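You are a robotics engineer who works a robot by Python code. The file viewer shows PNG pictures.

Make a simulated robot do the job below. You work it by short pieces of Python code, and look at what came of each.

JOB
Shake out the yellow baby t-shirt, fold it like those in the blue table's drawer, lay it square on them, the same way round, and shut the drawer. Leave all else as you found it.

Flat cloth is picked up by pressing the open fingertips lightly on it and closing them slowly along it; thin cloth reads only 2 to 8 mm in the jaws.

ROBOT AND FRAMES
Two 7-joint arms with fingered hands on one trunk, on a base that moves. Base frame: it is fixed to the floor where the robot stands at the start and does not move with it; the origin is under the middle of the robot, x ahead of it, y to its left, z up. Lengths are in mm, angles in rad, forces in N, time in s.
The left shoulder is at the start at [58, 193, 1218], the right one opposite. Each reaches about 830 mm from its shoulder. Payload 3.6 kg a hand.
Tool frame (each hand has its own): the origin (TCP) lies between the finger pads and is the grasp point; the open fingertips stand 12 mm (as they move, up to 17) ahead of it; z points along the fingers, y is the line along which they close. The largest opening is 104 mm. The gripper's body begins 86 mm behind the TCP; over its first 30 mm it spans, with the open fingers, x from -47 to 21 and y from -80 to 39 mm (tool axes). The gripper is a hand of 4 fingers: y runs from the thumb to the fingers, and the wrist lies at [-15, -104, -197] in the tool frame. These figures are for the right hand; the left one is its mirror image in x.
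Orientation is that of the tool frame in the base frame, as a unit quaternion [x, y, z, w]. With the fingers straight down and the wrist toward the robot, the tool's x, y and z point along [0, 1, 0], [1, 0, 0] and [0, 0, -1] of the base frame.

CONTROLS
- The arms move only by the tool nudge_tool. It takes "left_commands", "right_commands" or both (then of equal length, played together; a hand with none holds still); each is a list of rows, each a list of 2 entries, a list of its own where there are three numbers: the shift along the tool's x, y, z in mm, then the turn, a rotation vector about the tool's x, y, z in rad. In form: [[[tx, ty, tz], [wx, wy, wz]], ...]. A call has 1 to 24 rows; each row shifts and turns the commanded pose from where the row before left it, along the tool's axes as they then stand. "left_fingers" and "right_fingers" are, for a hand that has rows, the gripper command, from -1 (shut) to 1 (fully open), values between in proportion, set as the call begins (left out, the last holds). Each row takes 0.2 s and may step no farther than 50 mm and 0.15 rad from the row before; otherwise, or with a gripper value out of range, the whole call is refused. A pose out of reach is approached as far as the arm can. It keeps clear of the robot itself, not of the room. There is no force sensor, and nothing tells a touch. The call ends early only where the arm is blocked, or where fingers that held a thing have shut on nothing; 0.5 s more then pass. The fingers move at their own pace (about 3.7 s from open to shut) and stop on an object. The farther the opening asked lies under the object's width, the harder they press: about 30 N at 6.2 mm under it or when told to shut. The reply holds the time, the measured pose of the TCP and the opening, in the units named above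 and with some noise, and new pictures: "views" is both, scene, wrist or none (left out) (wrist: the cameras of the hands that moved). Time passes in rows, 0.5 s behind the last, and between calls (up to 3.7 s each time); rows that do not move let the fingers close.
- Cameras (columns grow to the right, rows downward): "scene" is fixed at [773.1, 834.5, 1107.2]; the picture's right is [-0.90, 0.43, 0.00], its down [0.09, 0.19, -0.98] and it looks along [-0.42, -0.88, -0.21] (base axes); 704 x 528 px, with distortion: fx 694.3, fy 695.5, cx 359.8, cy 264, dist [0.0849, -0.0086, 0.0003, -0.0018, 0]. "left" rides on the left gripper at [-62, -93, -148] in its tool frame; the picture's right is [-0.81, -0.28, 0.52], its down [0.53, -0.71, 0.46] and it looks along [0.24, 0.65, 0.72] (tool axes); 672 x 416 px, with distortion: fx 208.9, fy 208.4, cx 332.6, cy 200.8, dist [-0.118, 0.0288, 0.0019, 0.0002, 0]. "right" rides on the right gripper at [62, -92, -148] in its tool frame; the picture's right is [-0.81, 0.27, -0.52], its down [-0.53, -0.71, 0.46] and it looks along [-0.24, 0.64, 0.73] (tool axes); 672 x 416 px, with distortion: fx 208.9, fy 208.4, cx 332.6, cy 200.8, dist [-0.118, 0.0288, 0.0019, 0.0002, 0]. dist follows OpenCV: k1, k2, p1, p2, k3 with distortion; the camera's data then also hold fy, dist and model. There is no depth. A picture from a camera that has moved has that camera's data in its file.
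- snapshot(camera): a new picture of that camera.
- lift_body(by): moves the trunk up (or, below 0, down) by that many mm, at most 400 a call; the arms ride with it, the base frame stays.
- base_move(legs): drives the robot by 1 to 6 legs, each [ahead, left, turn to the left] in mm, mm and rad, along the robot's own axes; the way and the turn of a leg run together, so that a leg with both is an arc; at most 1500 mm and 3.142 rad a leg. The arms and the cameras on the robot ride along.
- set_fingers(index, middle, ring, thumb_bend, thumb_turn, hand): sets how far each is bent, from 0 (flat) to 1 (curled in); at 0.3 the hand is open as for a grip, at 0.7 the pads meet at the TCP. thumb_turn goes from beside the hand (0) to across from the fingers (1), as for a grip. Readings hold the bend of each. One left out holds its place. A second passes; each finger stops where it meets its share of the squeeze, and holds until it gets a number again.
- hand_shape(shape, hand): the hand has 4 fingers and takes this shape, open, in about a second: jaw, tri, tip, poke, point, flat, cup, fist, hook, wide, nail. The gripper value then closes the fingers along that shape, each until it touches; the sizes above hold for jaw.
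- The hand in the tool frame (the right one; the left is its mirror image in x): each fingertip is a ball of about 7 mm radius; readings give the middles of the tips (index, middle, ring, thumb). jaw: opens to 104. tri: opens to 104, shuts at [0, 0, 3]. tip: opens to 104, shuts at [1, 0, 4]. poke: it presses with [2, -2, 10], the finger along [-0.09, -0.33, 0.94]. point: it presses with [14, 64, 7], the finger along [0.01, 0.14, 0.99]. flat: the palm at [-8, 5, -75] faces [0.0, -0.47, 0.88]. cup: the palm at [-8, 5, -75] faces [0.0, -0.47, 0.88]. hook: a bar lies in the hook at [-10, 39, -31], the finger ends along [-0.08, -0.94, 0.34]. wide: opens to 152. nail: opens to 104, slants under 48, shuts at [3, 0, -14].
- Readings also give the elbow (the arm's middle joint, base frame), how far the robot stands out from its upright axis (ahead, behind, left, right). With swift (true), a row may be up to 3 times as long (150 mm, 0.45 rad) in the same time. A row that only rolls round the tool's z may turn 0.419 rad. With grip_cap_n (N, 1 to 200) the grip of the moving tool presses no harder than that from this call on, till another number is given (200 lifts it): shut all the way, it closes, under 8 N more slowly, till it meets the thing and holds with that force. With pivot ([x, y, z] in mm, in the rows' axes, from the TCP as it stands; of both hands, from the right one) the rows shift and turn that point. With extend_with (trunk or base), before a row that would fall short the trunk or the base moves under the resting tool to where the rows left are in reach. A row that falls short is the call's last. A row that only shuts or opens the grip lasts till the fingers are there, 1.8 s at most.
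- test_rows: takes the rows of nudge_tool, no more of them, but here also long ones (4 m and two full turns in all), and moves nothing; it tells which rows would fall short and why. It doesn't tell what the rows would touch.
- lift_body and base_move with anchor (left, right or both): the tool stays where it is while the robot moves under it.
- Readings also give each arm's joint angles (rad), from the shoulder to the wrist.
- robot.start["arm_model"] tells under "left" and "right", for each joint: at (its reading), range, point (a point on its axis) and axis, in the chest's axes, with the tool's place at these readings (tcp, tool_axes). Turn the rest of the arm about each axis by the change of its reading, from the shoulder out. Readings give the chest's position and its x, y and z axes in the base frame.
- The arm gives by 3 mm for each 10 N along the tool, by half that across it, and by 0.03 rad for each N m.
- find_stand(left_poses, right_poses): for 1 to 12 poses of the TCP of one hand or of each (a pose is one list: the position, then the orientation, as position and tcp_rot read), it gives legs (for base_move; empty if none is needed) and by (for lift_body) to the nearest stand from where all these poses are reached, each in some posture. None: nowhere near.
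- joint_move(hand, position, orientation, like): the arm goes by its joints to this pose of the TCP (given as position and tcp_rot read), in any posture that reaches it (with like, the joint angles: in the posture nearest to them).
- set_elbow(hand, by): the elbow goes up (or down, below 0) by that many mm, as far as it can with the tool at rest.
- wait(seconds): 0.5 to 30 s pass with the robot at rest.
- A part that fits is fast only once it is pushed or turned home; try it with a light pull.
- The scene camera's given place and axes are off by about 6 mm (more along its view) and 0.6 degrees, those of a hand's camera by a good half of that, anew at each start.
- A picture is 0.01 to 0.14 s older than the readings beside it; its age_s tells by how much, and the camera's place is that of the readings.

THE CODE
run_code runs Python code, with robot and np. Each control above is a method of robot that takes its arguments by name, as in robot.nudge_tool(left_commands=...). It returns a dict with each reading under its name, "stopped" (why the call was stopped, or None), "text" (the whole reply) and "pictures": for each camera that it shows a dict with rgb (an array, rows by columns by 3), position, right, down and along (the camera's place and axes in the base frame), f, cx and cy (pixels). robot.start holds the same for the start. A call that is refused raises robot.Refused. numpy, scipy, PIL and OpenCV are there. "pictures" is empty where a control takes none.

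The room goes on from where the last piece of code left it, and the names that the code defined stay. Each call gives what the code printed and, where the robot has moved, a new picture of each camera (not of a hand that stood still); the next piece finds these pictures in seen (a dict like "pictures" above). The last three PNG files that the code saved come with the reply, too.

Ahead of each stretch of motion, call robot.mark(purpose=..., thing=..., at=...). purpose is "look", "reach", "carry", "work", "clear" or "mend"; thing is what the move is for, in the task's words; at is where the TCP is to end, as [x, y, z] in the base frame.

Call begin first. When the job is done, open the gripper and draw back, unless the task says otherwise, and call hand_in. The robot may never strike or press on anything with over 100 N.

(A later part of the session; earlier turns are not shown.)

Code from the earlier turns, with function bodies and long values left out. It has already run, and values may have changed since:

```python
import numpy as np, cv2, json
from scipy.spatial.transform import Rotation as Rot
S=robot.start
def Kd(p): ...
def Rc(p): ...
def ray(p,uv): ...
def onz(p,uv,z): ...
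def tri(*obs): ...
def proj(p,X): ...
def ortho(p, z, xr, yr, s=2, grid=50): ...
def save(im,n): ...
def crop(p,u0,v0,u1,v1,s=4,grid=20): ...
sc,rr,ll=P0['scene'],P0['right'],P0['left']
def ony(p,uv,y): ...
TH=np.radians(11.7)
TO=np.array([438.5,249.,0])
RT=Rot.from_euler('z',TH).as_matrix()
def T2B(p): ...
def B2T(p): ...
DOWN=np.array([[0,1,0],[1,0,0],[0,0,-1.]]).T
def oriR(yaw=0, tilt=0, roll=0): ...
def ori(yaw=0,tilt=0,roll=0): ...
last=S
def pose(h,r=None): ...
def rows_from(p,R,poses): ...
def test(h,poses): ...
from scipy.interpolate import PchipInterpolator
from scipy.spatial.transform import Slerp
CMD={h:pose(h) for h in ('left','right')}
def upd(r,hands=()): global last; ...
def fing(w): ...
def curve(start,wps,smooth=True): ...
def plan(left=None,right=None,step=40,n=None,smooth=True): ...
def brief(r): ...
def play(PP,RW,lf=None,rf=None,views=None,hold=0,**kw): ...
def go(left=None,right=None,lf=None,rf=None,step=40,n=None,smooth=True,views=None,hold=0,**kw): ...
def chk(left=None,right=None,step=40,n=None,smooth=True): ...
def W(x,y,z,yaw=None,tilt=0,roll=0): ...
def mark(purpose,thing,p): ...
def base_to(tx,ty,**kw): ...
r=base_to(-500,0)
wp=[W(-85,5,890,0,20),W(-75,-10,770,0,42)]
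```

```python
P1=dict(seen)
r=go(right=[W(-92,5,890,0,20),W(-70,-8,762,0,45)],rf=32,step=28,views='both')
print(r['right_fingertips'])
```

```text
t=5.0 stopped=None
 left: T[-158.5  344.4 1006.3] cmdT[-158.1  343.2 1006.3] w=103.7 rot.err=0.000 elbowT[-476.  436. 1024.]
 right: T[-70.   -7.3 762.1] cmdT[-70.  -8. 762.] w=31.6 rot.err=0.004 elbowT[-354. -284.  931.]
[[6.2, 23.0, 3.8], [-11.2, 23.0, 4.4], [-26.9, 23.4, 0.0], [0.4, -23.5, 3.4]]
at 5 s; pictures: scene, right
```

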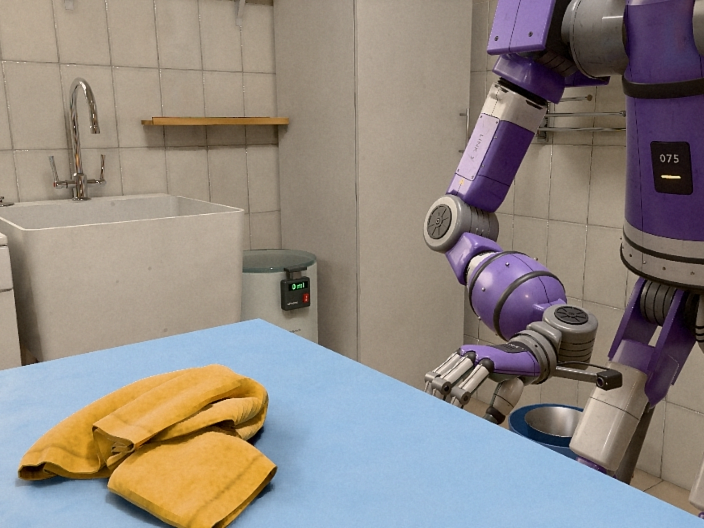

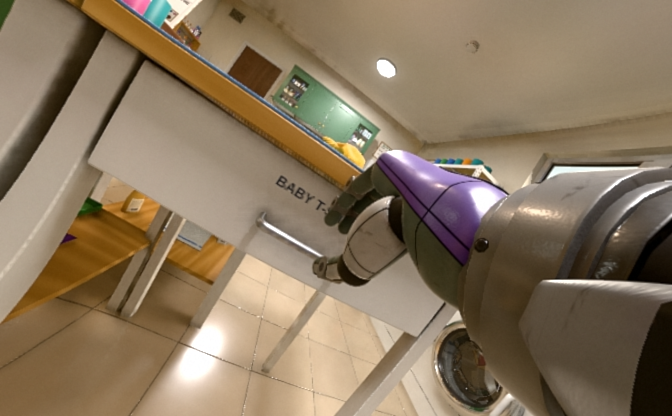

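```python
P2=dict(seen)
def draw(p,ptsT,im=None,off=(0,0),s=1,col=(255,0,0)):
    for uv in proj(p,[T2B(q) for q in ptsT]):
        cv2.circle(im,(int((uv[0]-off[0]+.5)*s),int((uv[1]-off[1]+.5)*s)),3,col,-1)
    return im
print(B2T(P2['right']['position']))
bar=[(-17,y,719) for y in (54,30,0,-30,-62)]+[(13,57,720),(13,-64,720)]
save(draw(P2['right'],bar,crop(P2['right'],230,160,390,300,s=7,grid=10),(230,160),7),'a')
save(draw(P1['right'],bar,crop(P1['right'],210,230,350,340,s=7,grid=10),(210,230),7),'b')
save(draw(P1['left'],bar,crop(P1['left'],450,80,590,190,s=7,grid=10),(450,80),7),'c')
```

```text
[-239.52    55.015  800.6  ]
at 5 s; pictures: a.png, b.png, c.png
```

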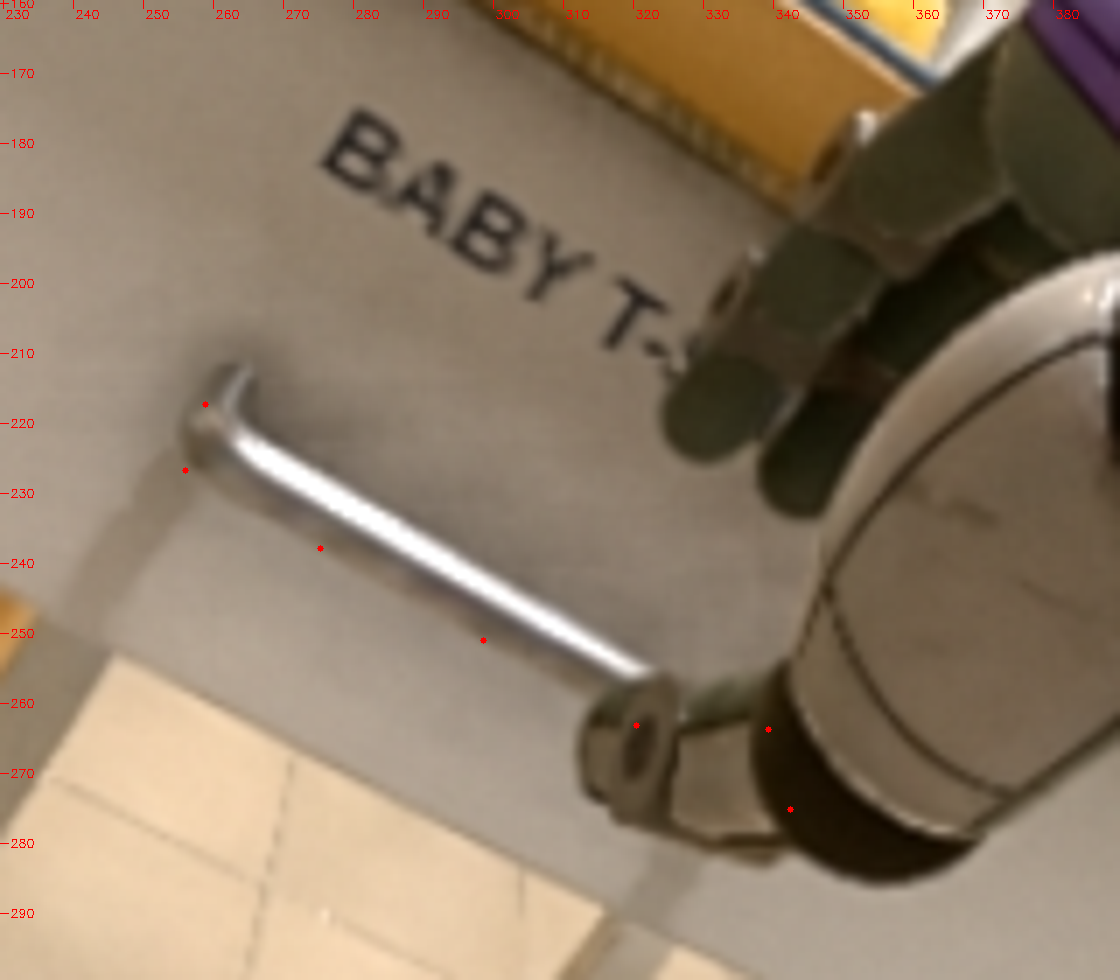

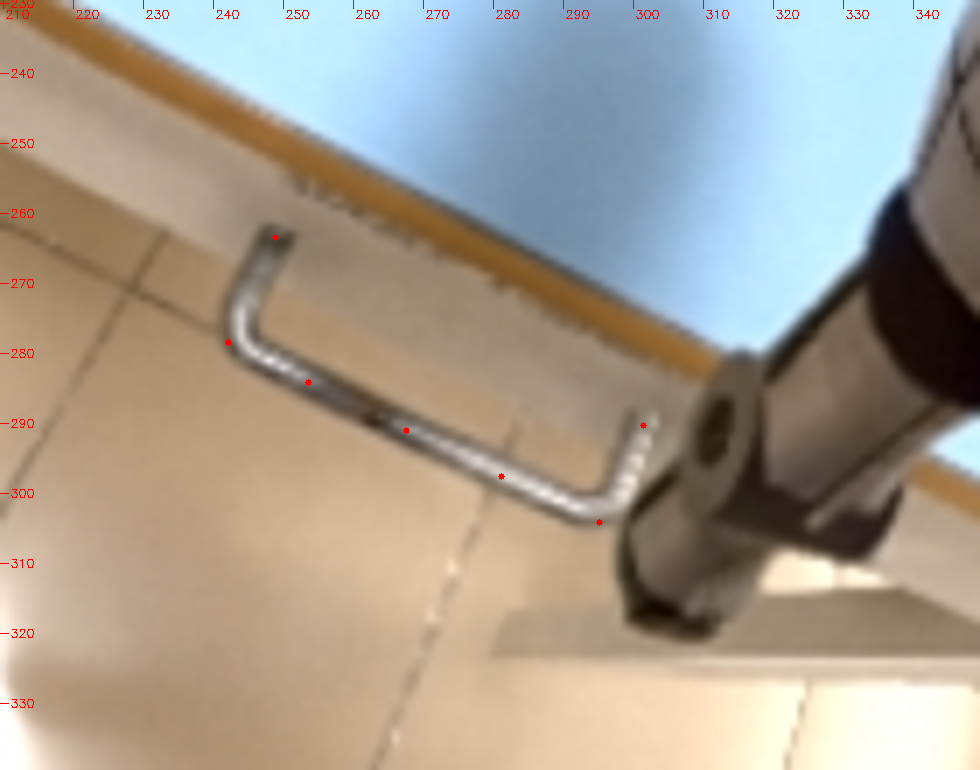

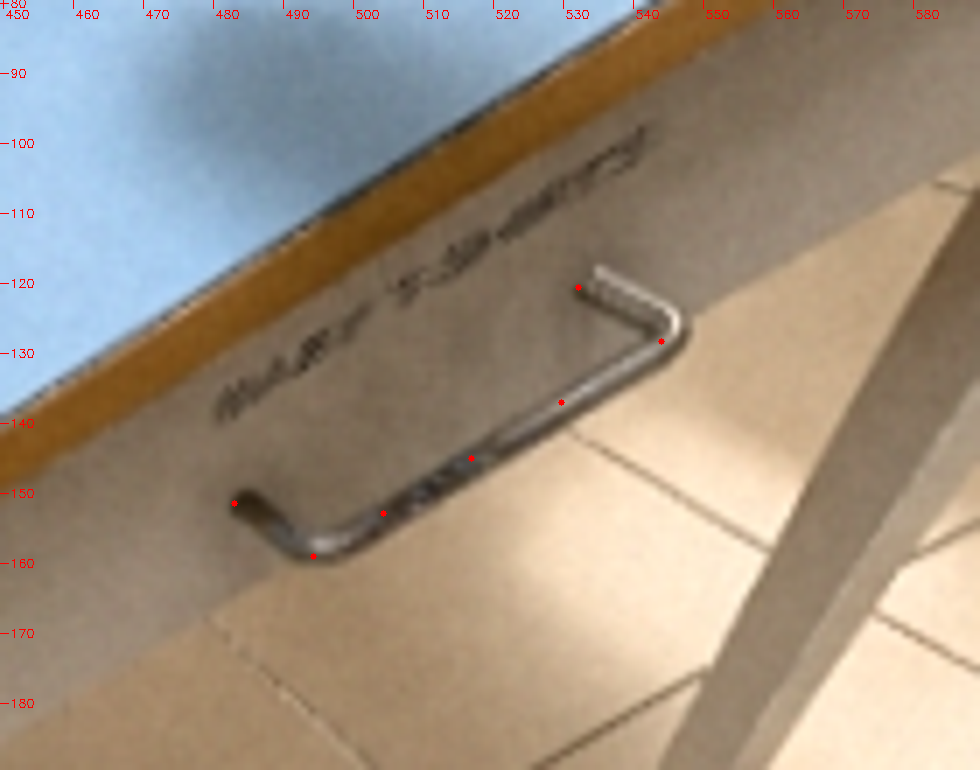

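```python
mark('reach',"drawer's handle",(-17,-4,723.5))
r=go(right=[W(-38,-4,743,0,45),W(-17,-4,723.5,0,45)],step=15)
r=go(right=[W(-17,-4,723.5,0,45)],rf=0,n=1,hold=3)
print(r['right_fingertips'],r['right_bend'])
```

```text
t=6.4 stopped=None
 left: T[-158.7  344.4 1006.3] cmdT[-158.1  343.2 1006.3] w=103.7 rot.err=0.000 elbowT[-476.  435. 1024.]
 right: T[-17.5  -3.4 724. ] cmdT[-17.   -4.  723.5] w=31.6 rot.err=0.004 elbowT[-329. -250.  933.]
t=8.7 stopped=None
 left: T[-157.5  344.5 1006.3] cmdT[-158.1  343.2 1006.3] w=103.7 rot.err=0.000 elbowT[-476.  435. 1024.]
 right: T[-16.2  -4.3 717.9] cmdT[-17.   -4.  723.5] w=0.4 rot.err=0.010 elbowT[-329. -249.  933.]
[[6.0, 4.3, 3.6], [-10.5, 2.4, 2.3], [-27.6, 6.5, 0.1], [-0.1, -4.3, 2.5]] [0.71, 0.72, 0.7, 0.71, 1.0]
at 9 s; pictures: scene, right
```

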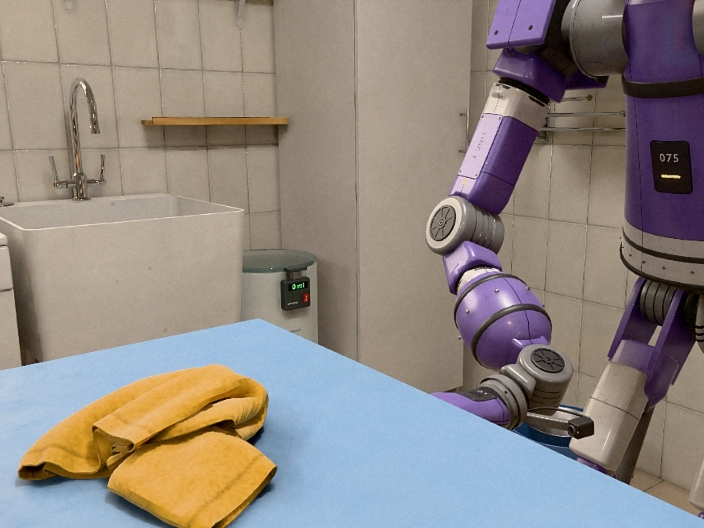

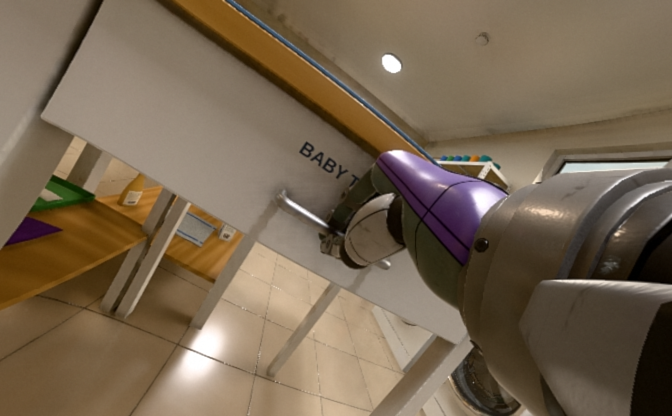

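```python
P3=dict(seen)
bar=[(-17,y,724) for y in (50,30,0,-30,-62)]
save(draw(P3['right'],bar,crop(P3['right'],260,160,420,300,s=7,grid=10),(260,160),7),'a')
print(B2T(tri((P3['right'],(281,195)),(P1['right'],(249,263.5)),(P2['right'],(262,215)))[0]))
```

```text
[ 12.333  55.361 723.373]
at 9 s; pictures: a.png
```

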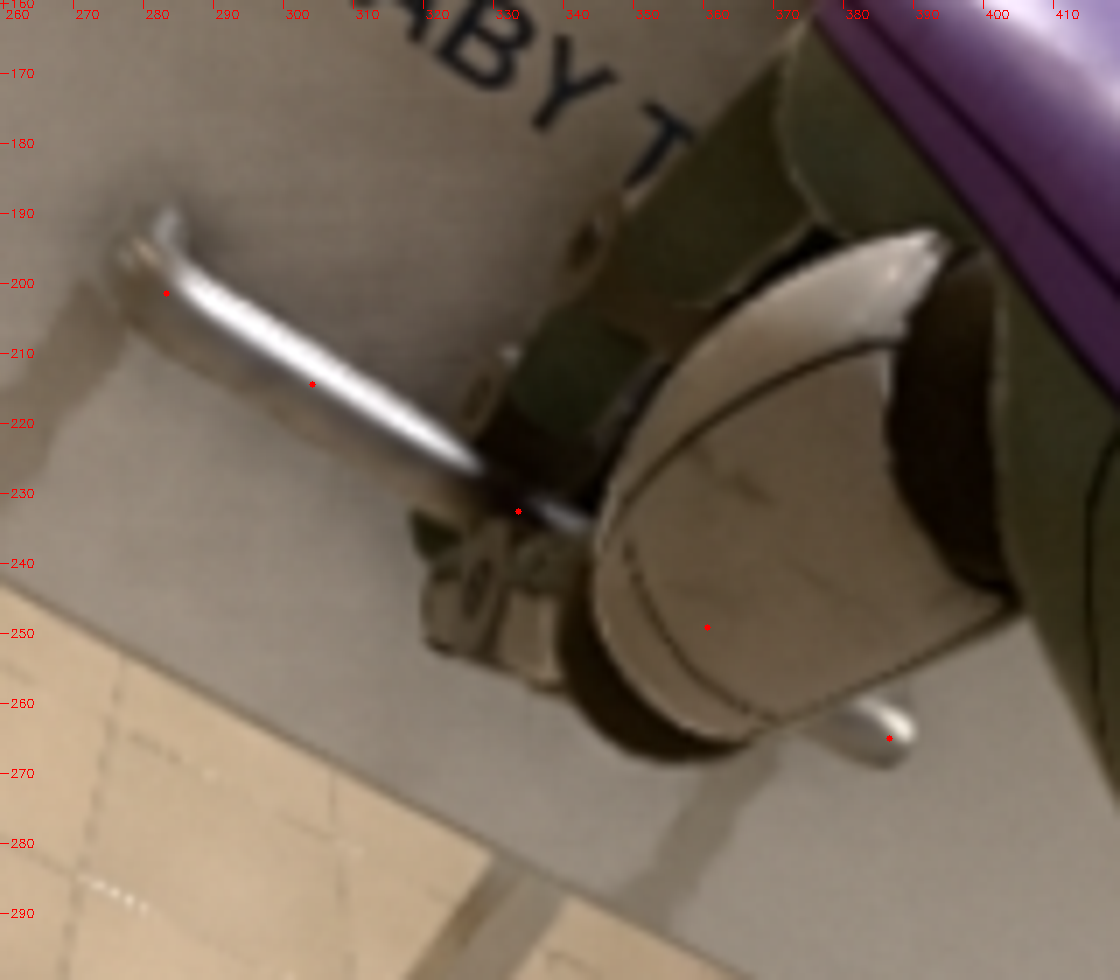

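```python
mark('work',"drawer",(-237,-4,719))
r=go(right=[W(-30,-4,719,0,45),W(-237,-4,719,0,45)],step=20,smooth=False)
L=robot.snapshot(camera='left')['pictures']['left']
def orthoT(p,z,xr,yr,s=2,grid=50):
    q=dict(p); q['position']=B2T(p['position'])
    for k in ('right','down','along'): q[k]=np.array(p[k])@RT
    return ortho(q,z,xr,yr,s,grid)
save(crop(L,400,40,672,300,s=4),'a')
save(orthoT(L,705,(-300,100),(-300,300),s=2),'b')
```

```text
t=11.6 stopped=None
 left: T[-158.   344.5 1006.1] cmdT[-158.1  343.2 1006.3] w=103.7 rot.err=0.000 elbowT[-476.  435. 1024.]
 right: T[-235.6   -4.   715.9] cmdT[-237.   -4.  719.] w=0.0 rot.err=0.004 elbowT[-441. -276.  916.]
at 12 s; pictures: scene, right, a.png, b.png
```

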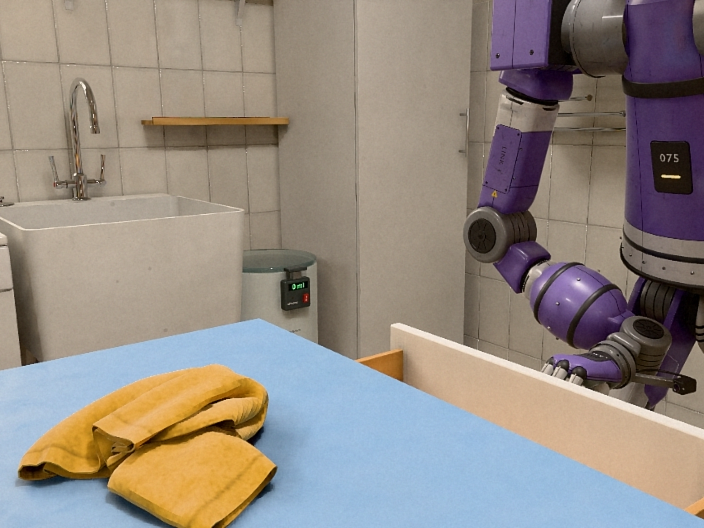

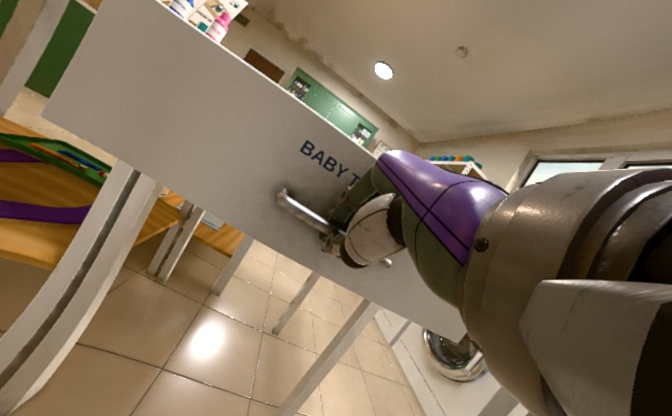

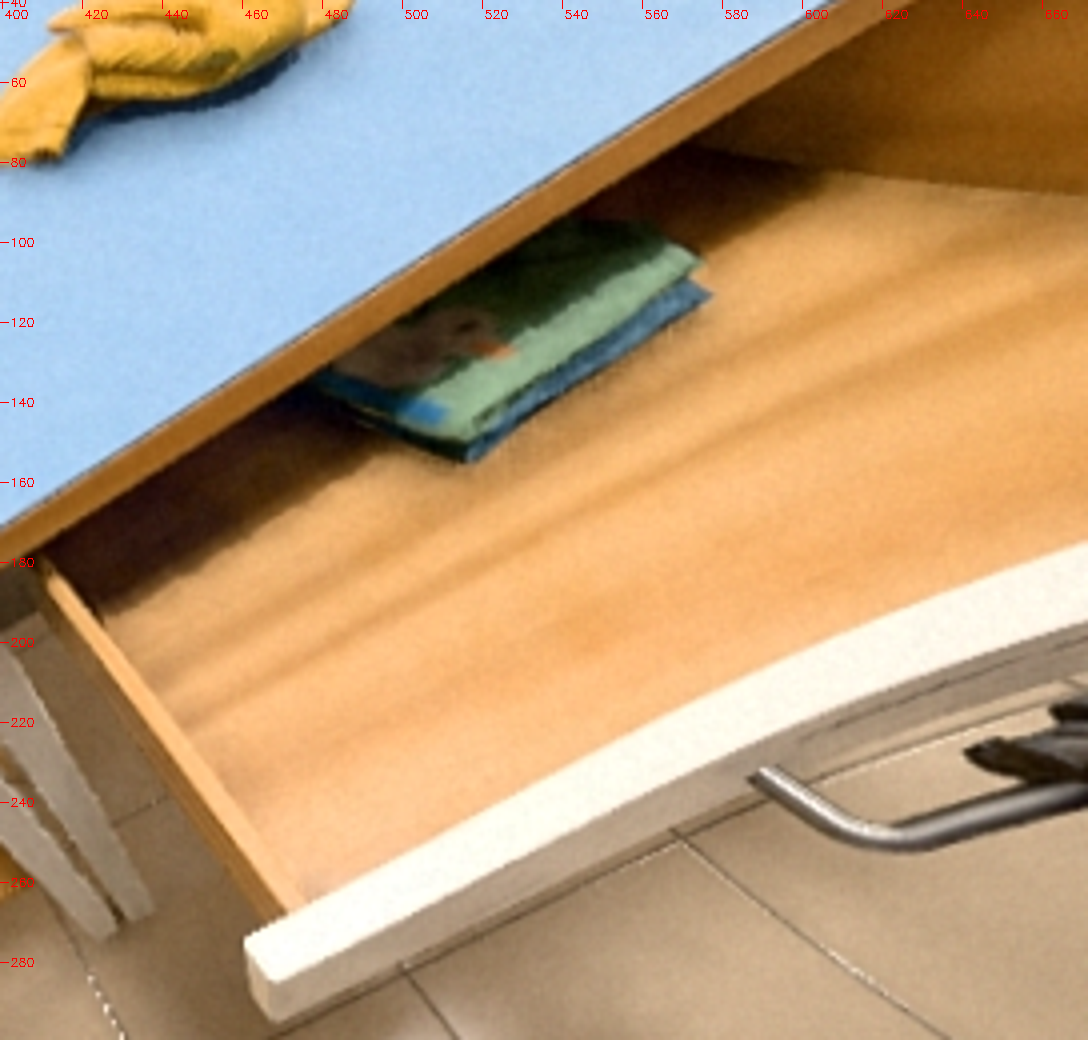

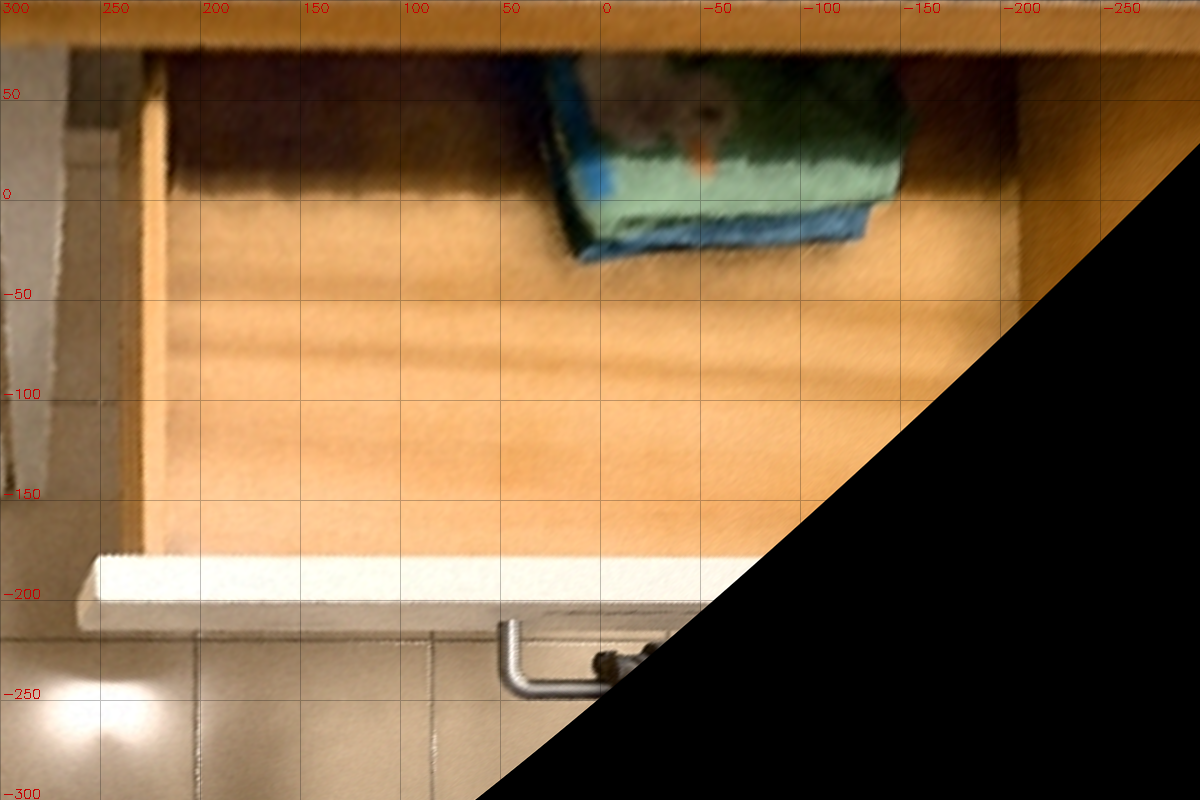

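```python
P4={'left':L}
mark('clear',"drawer's handle",(-280,-30,775))
r=go(right=[W(-243,-4,724,0,45)],rf=34,n=3,hold=3)
wp=[W(-278,-12,762,0,42),W(-275,-70,850,0,20),W(-185,-150,865,0,3)]
chk(right=wp)
mark('look',"folded shirts in the drawer",(-185,-150,865))
r=go(right=wp,step=35)
def snap(cam,n=4):
    ps=[robot.snapshot(camera=cam)['pictures'][cam] for _ in range(n)]
    p=dict(ps[-1]); p['rgb']=np.mean([q['rgb'] for q in ps],0).round().astype(np.uint8)
    for k in ('position','right','down','along'): p[k]=np.mean([q[k] for q in ps],0)
    return p
R5=snap('right'); L5=snap('left')
save(crop(R5,150,80,400,330,s=4),'a')
save(orthoT(R5,710,(-100,150),(-200,100),s=3.5),'b')
```

```text
t=13.0 stopped=None
 left: T[-158.5  344.4 1006.1] cmdT[-158.1  343.2 1006.3] w=103.7 rot.err=0.000 elbowT[-476.  435. 1024.]
 right: T[-243.    -4.5  724.1] cmdT[-243.   -4.  724.] w=34.3 rot.err=0.002 elbowT[-440. -280.  917.]
8 rows: right hand would fall short: row 2, 3, 4, 5 (row 2: the arm would meet the robot's body; short by 7.0 mm and 0.017 rad; the last pose is in reach with the trunk moved by 50.0 mm; with extend_with the robot looks for a place from which the rows are in reach)
right fingertips at the last pose, as now bent (base frame): [[310.0, 76.0, 862.0], [314.0, 59.0, 862.0], [318.0, 43.0, 866.0], [262.0, 60.0, 861.0]]
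t=14.5 stopped=None
 left: T[-158.4  344.5 1006.1] cmdT[-158.1  343.2 1006.3] w=103.7 rot.err=0.000 elbowT[-476.  435. 1024.]
 right: T[-278.6  -14.   765.7] cmdT[-185. -150.  865.] w=33.9 rot.err=0.659 elbowT[-385. -289.  926.]
at 15 s; pictures: scene, right, a.png, b.png
```

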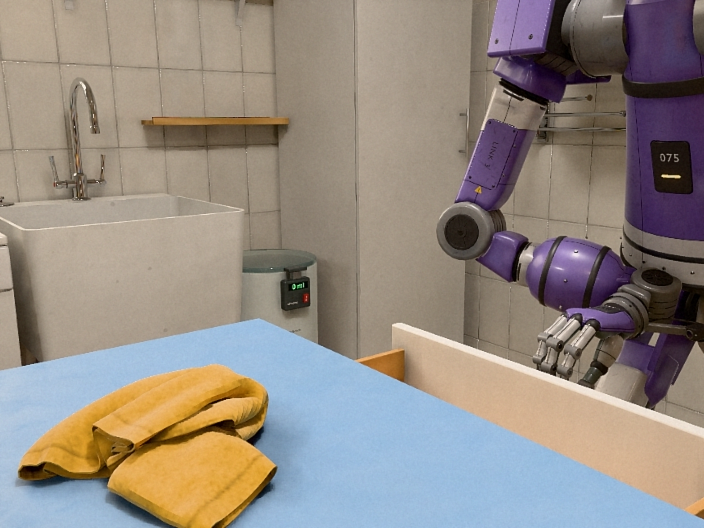

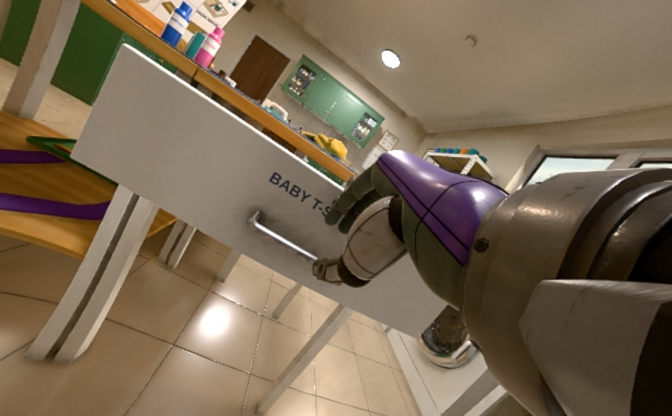

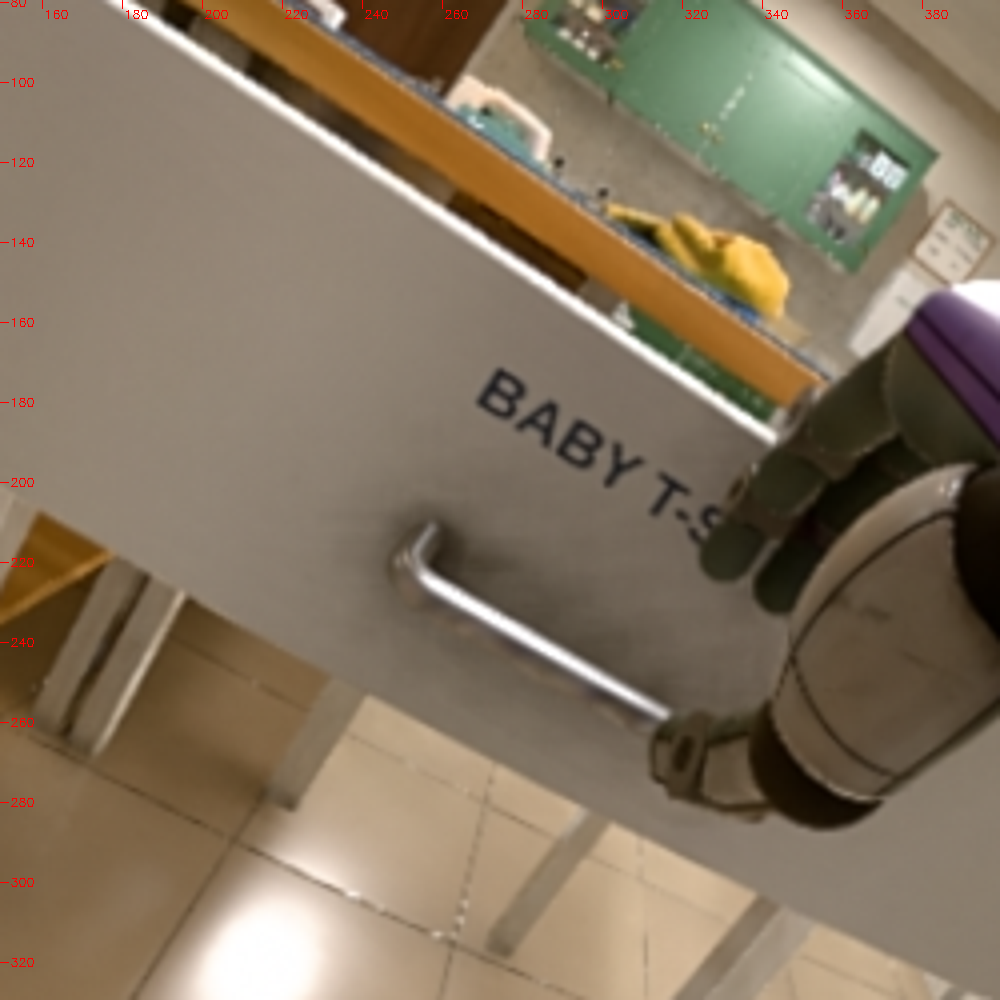

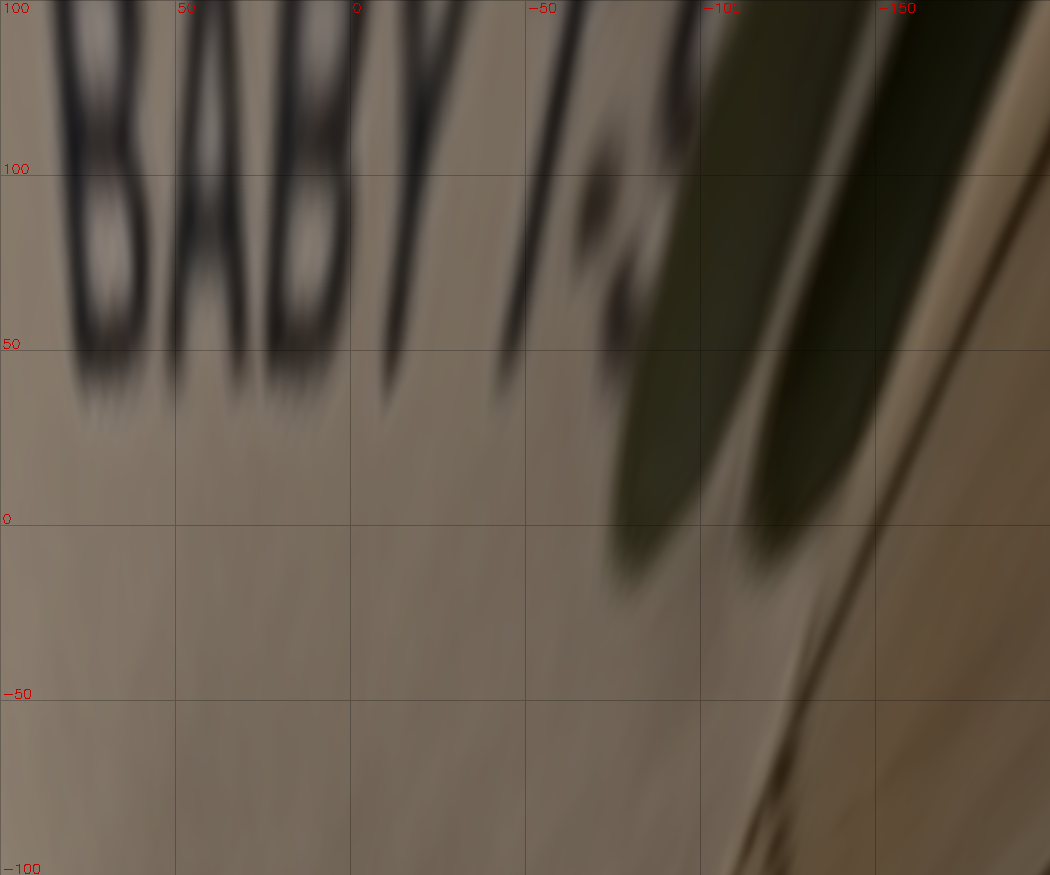

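```python
upd(r,('right',))
_play=play
def chk(left=None,right=None,step=40,n=None,smooth=True,quiet=False):
    PP,RW=plan(left,right,step,n,smooth)
    N=len(next(iter(PP.values()))); idx=sorted(set(np.linspace(0,N-1,min(N,24)).round().astype(int)))
    r=robot.test_rows(**{h+'_commands':rows_from(*CMD[h],[PP[h][i] for i in idx]) for h in PP})
    ok='fall short' not in r['text']
    if not quiet or not ok: print(N,'rows:',[l for l in r['text'].split('\n') if 'fingertips' not in l])
    return ok
def go(left=None,right=None,lf=None,rf=None,step=40,n=None,smooth=True,views=None,hold=0,force=False,**kw):
    if not force and not chk(left,right,step,n,smooth,True): raise RuntimeError('path would fall short; nothing moved')
    PP,RW=plan(left,right,step,n,smooth); r=_play(PP,RW,lf,rf,views,hold,**kw)
    for h in RW:
        if np.linalg.norm(pose(h,r)[0]-CMD[h][0])>15 or 'short' in r['text']:
            print('OFF',h,r['text'][:400]); upd(r,(h,))
    return r
for wp in ([W(-262,-60,790,0,42),W(-250,-115,850,0,32),W(-175,-155,862,0,5)],[W(-258,-50,800,0,45),W(-235,-110,855,0,35),W(-170,-155,862,0,5)],[W(-265,-60,775,10,42),W(-255,-130,845,15,32),W(-170,-155,862,5,5)]):
    if chk(right=wp): break
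else: raise RuntimeError
r=go(right=wp,step=35)
R5=snap('right'); L5=snap('left')
save(crop(R5,150,80,400,330,s=4),'a')
save(orthoT(R5,710,(-100,150),(-200,100),s=3.5),'b')
```

```text
8 rows: ["right hand would fall short: row 3, 4 (row 3: the arm would meet the robot's body; short by 34.0 mm and 0.07 rad; the last pose is in reach with the trunk moved by 50.0 mm; with extend_with the robot looks for a place from which the rows are in reach)"]
9 rows: ['right hand would fall short: row 6, 7, 8, 9 (row 6: joint 4 at its end (1 is at the shoulder); short by 16.0 mm and 0.105 rad; the last pose is in reach with the trunk moved by 50.0 mm; with extend_with the robot looks for a place from which the rows are in reach)']
9 rows: ['right hand would fall short: row 6, 7, 8, 9 (row 6: joint 4 at its end (1 is at the shoulder); short by 19.0 mm and 0.122 rad; the last pose is in reach with the trunk moved by 50.0 mm; with extend_with the robot looks for a place from which the rows are in reach)']
Traceback (most recent call last):
  File "code14", line 20, in <module>
    else: raise RuntimeError
          ^^^^^^^^^^^^^^^^^^
RuntimeError
at 15 s; pictures: scene
```

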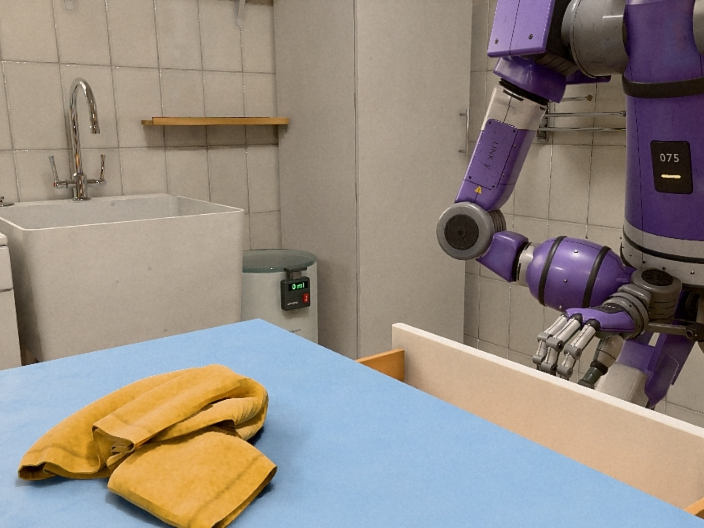

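```python
cands=[[W(-258,-50,800,0,45),W(-228,-105,855,0,38),W(-160,-140,860,0,22),W(-110,-150,850,0,5)],
[W(-258,-50,800,0,45),W(-228,-95,855,0,40),W(-160,-120,860,0,25),W(-100,-140,850,0,5)],
[W(-258,-50,800,0,45),W(-228,-110,855,0,45),W(-160,-140,860,0,30),W(-110,-150,850,0,10)]]
for wp in cands:
    if chk(right=wp): break
else: raise RuntimeError
mark('look',"folded shirts in the drawer",B2T(wp[-1][0]))
r=go(right=wp,step=35)
R5=snap('right'); L5=snap('left')
save(crop(R5,150,100,400,350,s=4),'a')
save(orthoT(R5,710,(-100,150),(-200,100),s=3.5),'b')
```

```text
9 rows: ['every row is in reach']
t=17.1 stopped=None
 left: T[-158.6  344.4 1006.3] cmdT[-158.1  343.2 1006.3] w=103.7 rot.err=0.000 elbowT[-476.  435. 1024.]
 right: T[-110.  -149.9  851.5] cmdT[-110. -150.  850.] w=33.9 rot.err=0.004 elbowT[-320. -439. 1067.]
at 17 s; pictures: scene, right, a.png, b.png
```

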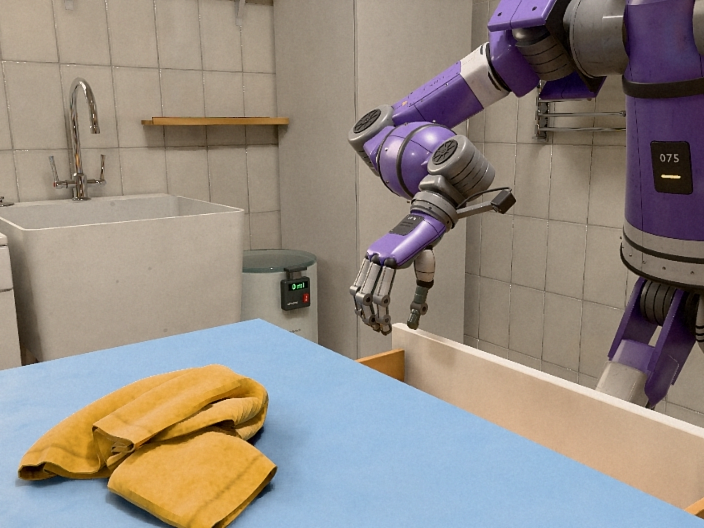

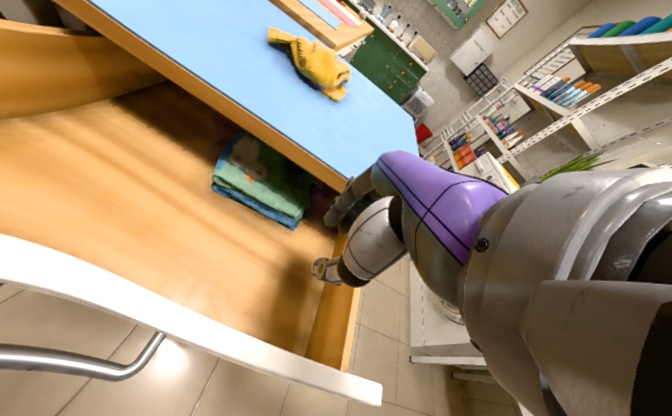

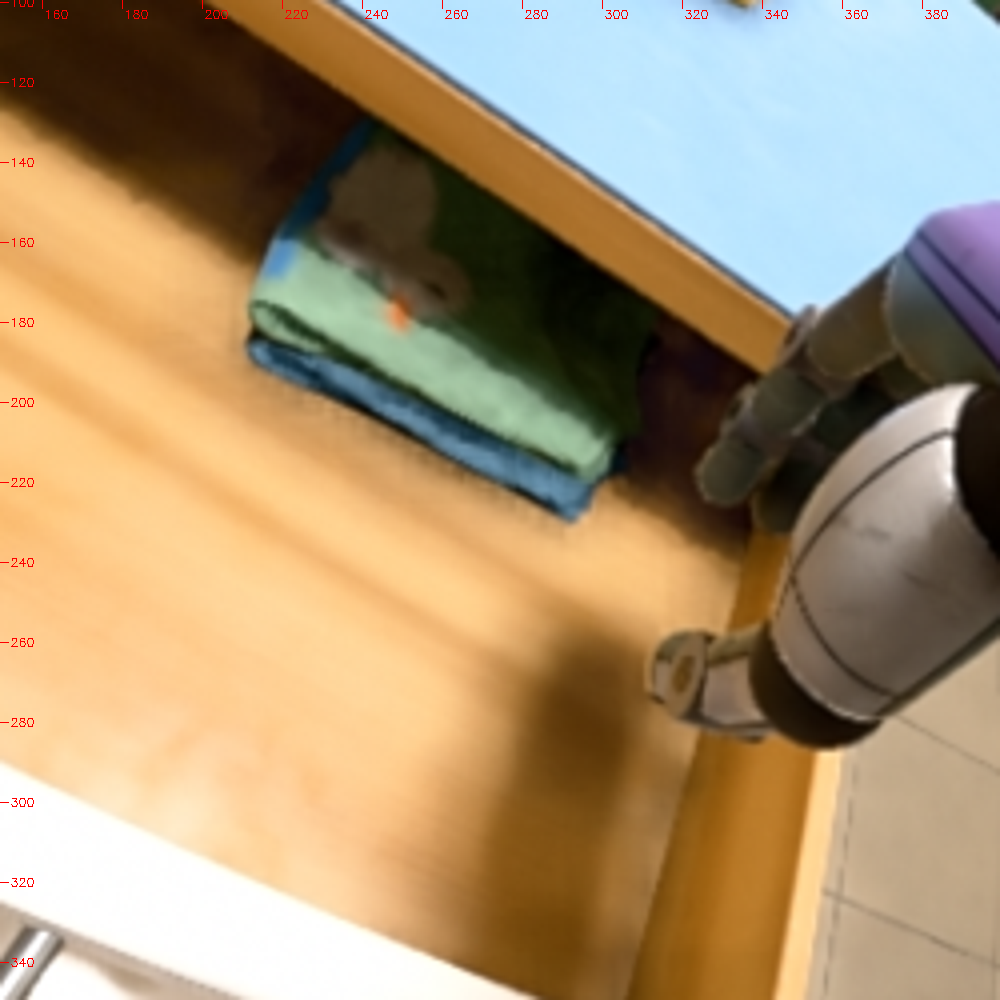

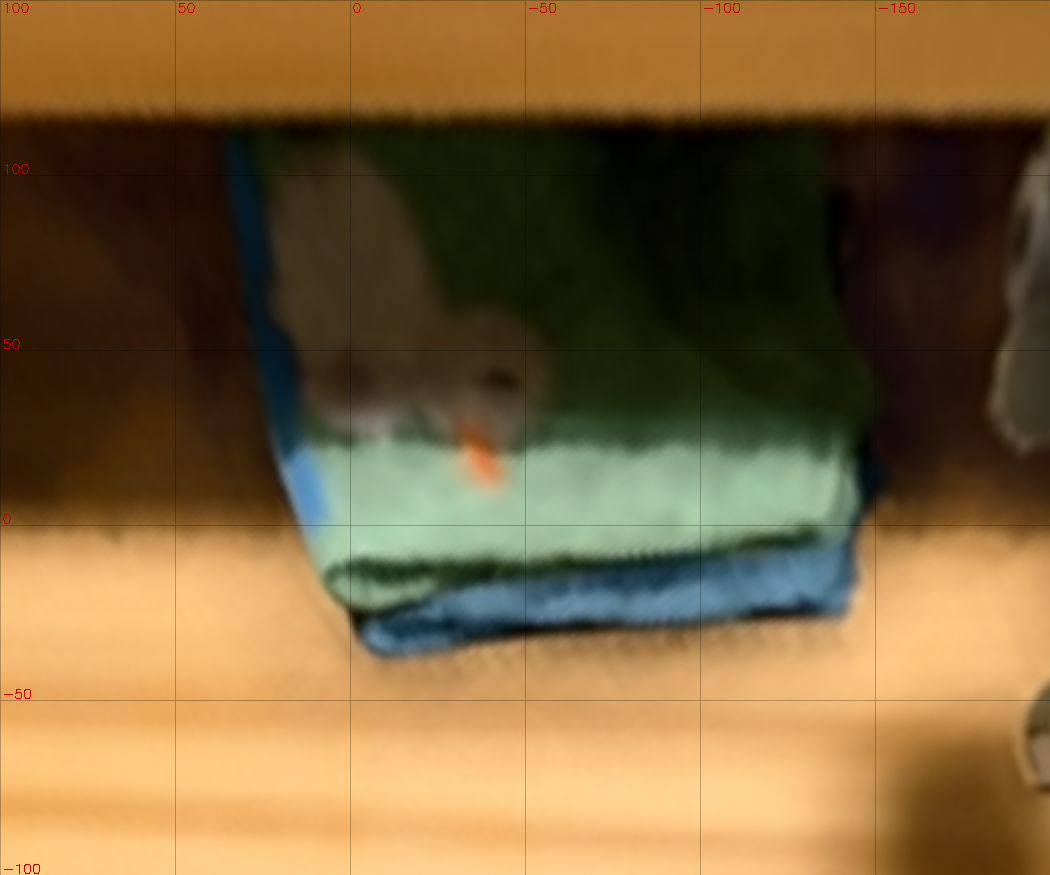

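```python
R5=snap('right',10); L5=snap('left',10)
def gam(im,g=0.5): return (255*(im/255.)**g).astype(np.uint8)
save(gam(crop(R5,195,115,335,245,s=8,grid=10),0.5),'a')
save(gam(crop(L5,460,75,600,175,s=8,grid=10),0.5),'b')
def triT(*o):
    X,e=tri(*o); return B2T(X).round(1),e
print('beak',triT((R5,(249,178)),(L5,(523,127))))
print('eye',triT((R5,(258,172)),(L5,(516,122))))
print('green near right',triT((R5,(297,217)),(L5,(573,105))))
print('blue near right',triT((R5,(292,229)),(L5,(576,113))))
print('blue near left',triT((R5,(212,188)),(L5,(517,154))))
print('green near left',triT((R5,(213,176)),(L5,(515,147))))
save(gam(orthoT(R5,730,(-60,140),(-200,80),s=3.5),0.45),'c')
```

```text
beak (array([ 10.3, -39. , 720.7]), [0.5, 0.5])
eye (array([ 33.1, -43.3, 718.1]), [0.2, 0.2])
green near right (array([  -1.1, -137.7,  712.8]), [0.6, 0.6])
blue near right (array([ -10.1, -143.4,  690.5]), [0.6, 0.6])
blue near left (array([-21.9,   0.1, 690.8]), [0.7, 0.7])
green near left (array([-17.8,   4.6, 714.4]), [1.1, 1.1])
at 17 s; pictures: a.png, b.png, c.png
```

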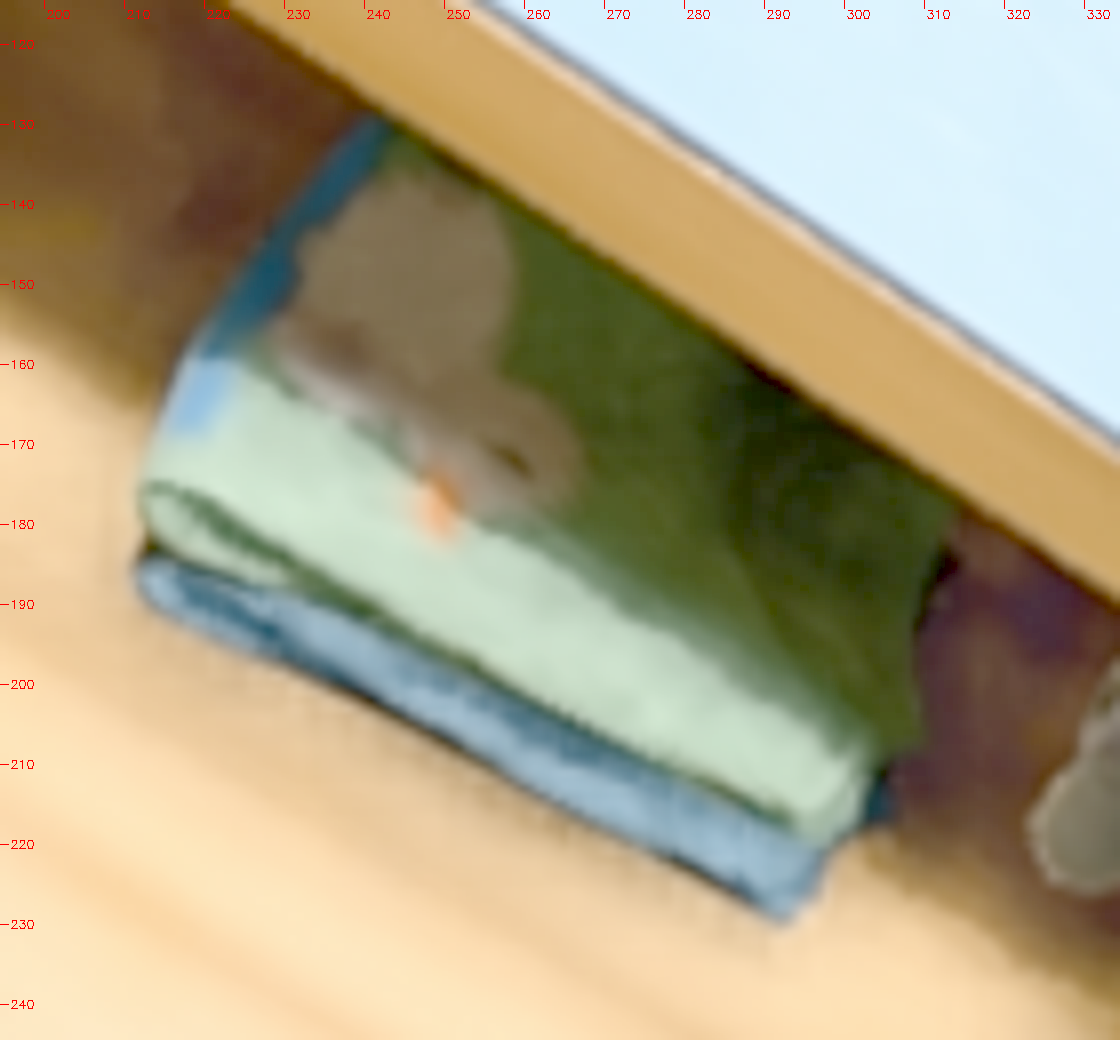

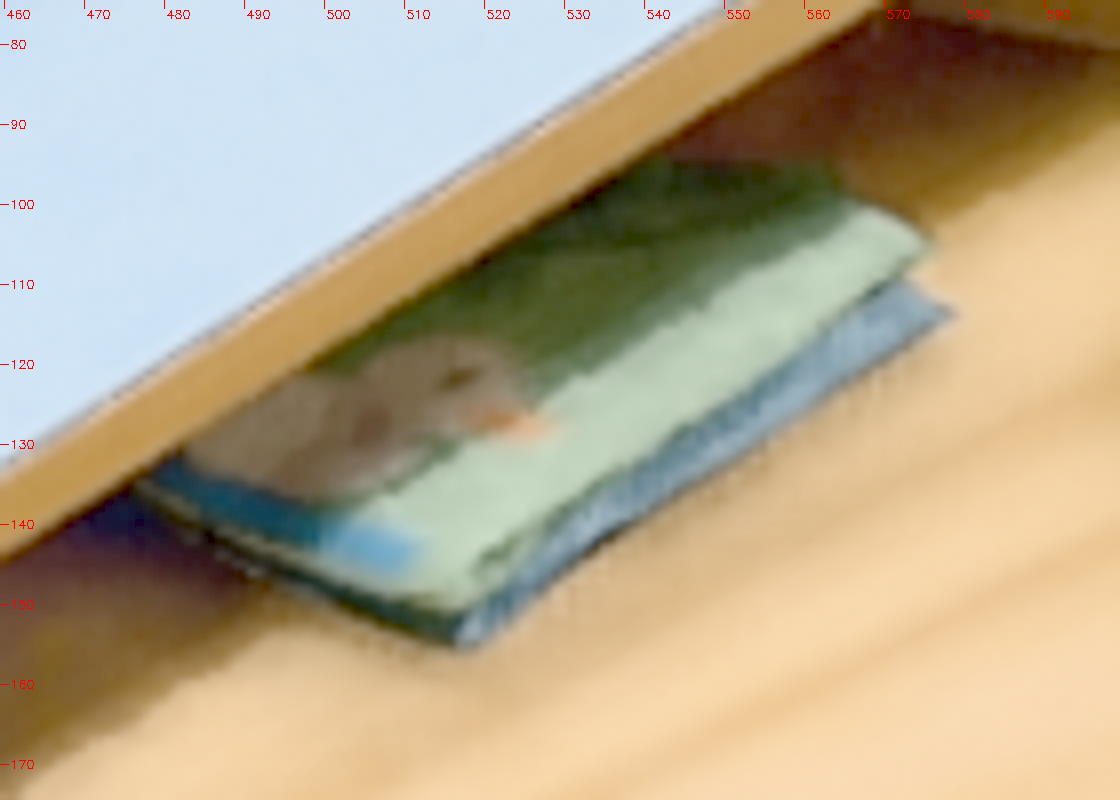

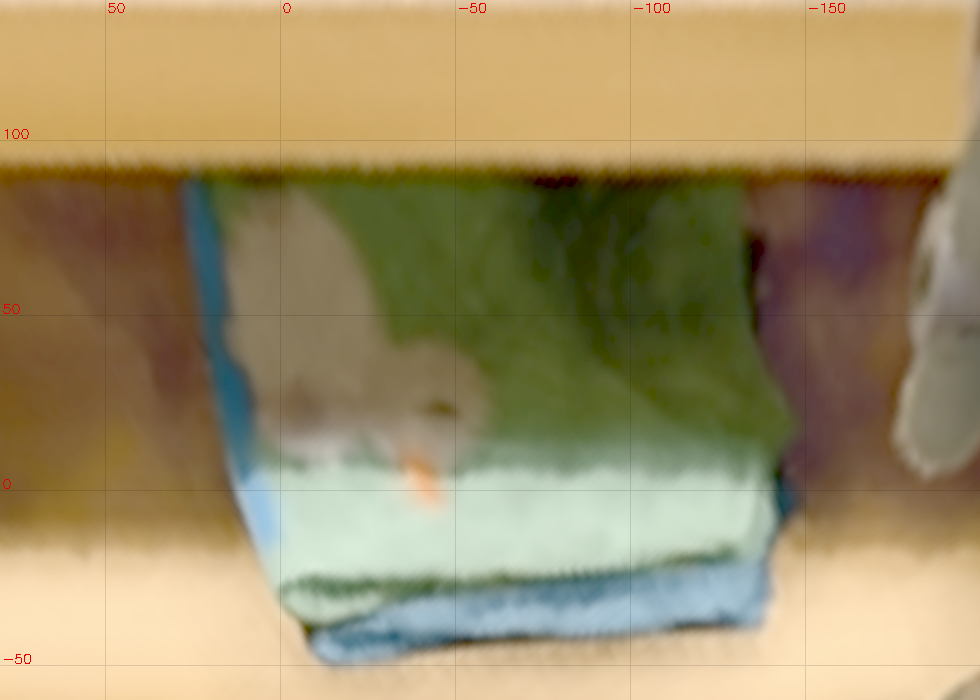

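```python
im=orthoT(R5,716,(-50,140),(-180,60),s=4.5,grid=0).astype(float)
g=np.log(im[:,:,1]+4); g=cv2.GaussianBlur(g,(0,0),2)
lo,hi=np.log(10),np.log(60); v=(np.clip((g-lo)/(hi-lo),0,1)*255).astype(np.uint8)
v=np.dstack([v]*3).copy()
for x in range(-40,140,20): cv2.putText(v,str(x),(2,int((140-x)*4.5)),0,0.45,(255,0,0),1); cv2.line(v,(30,int((140-x)*4.5)),(45,int((140-x)*4.5)),(255,0,0),1)
for y in range(-160,60,20): cv2.putText(v,str(y),(int((60-y)*4.5),12),0,0.45,(255,0,0),1); cv2.line(v,(int((60-y)*4.5),14),(int((60-y)*4.5),30),(255,0,0),1)
save(v,'a')
save(gam(orthoT(R5,716,(-50,140),(-180,60),s=4.5,grid=20),0.45),'b')
print(B2T(R5['position']))
save(crop(R5,255,15,365,110,s=9,grid=10),'c')
```

```text
[-215.089  -86.888  989.6  ]
at 17 s; pictures: a.png, b.png, c.png
```

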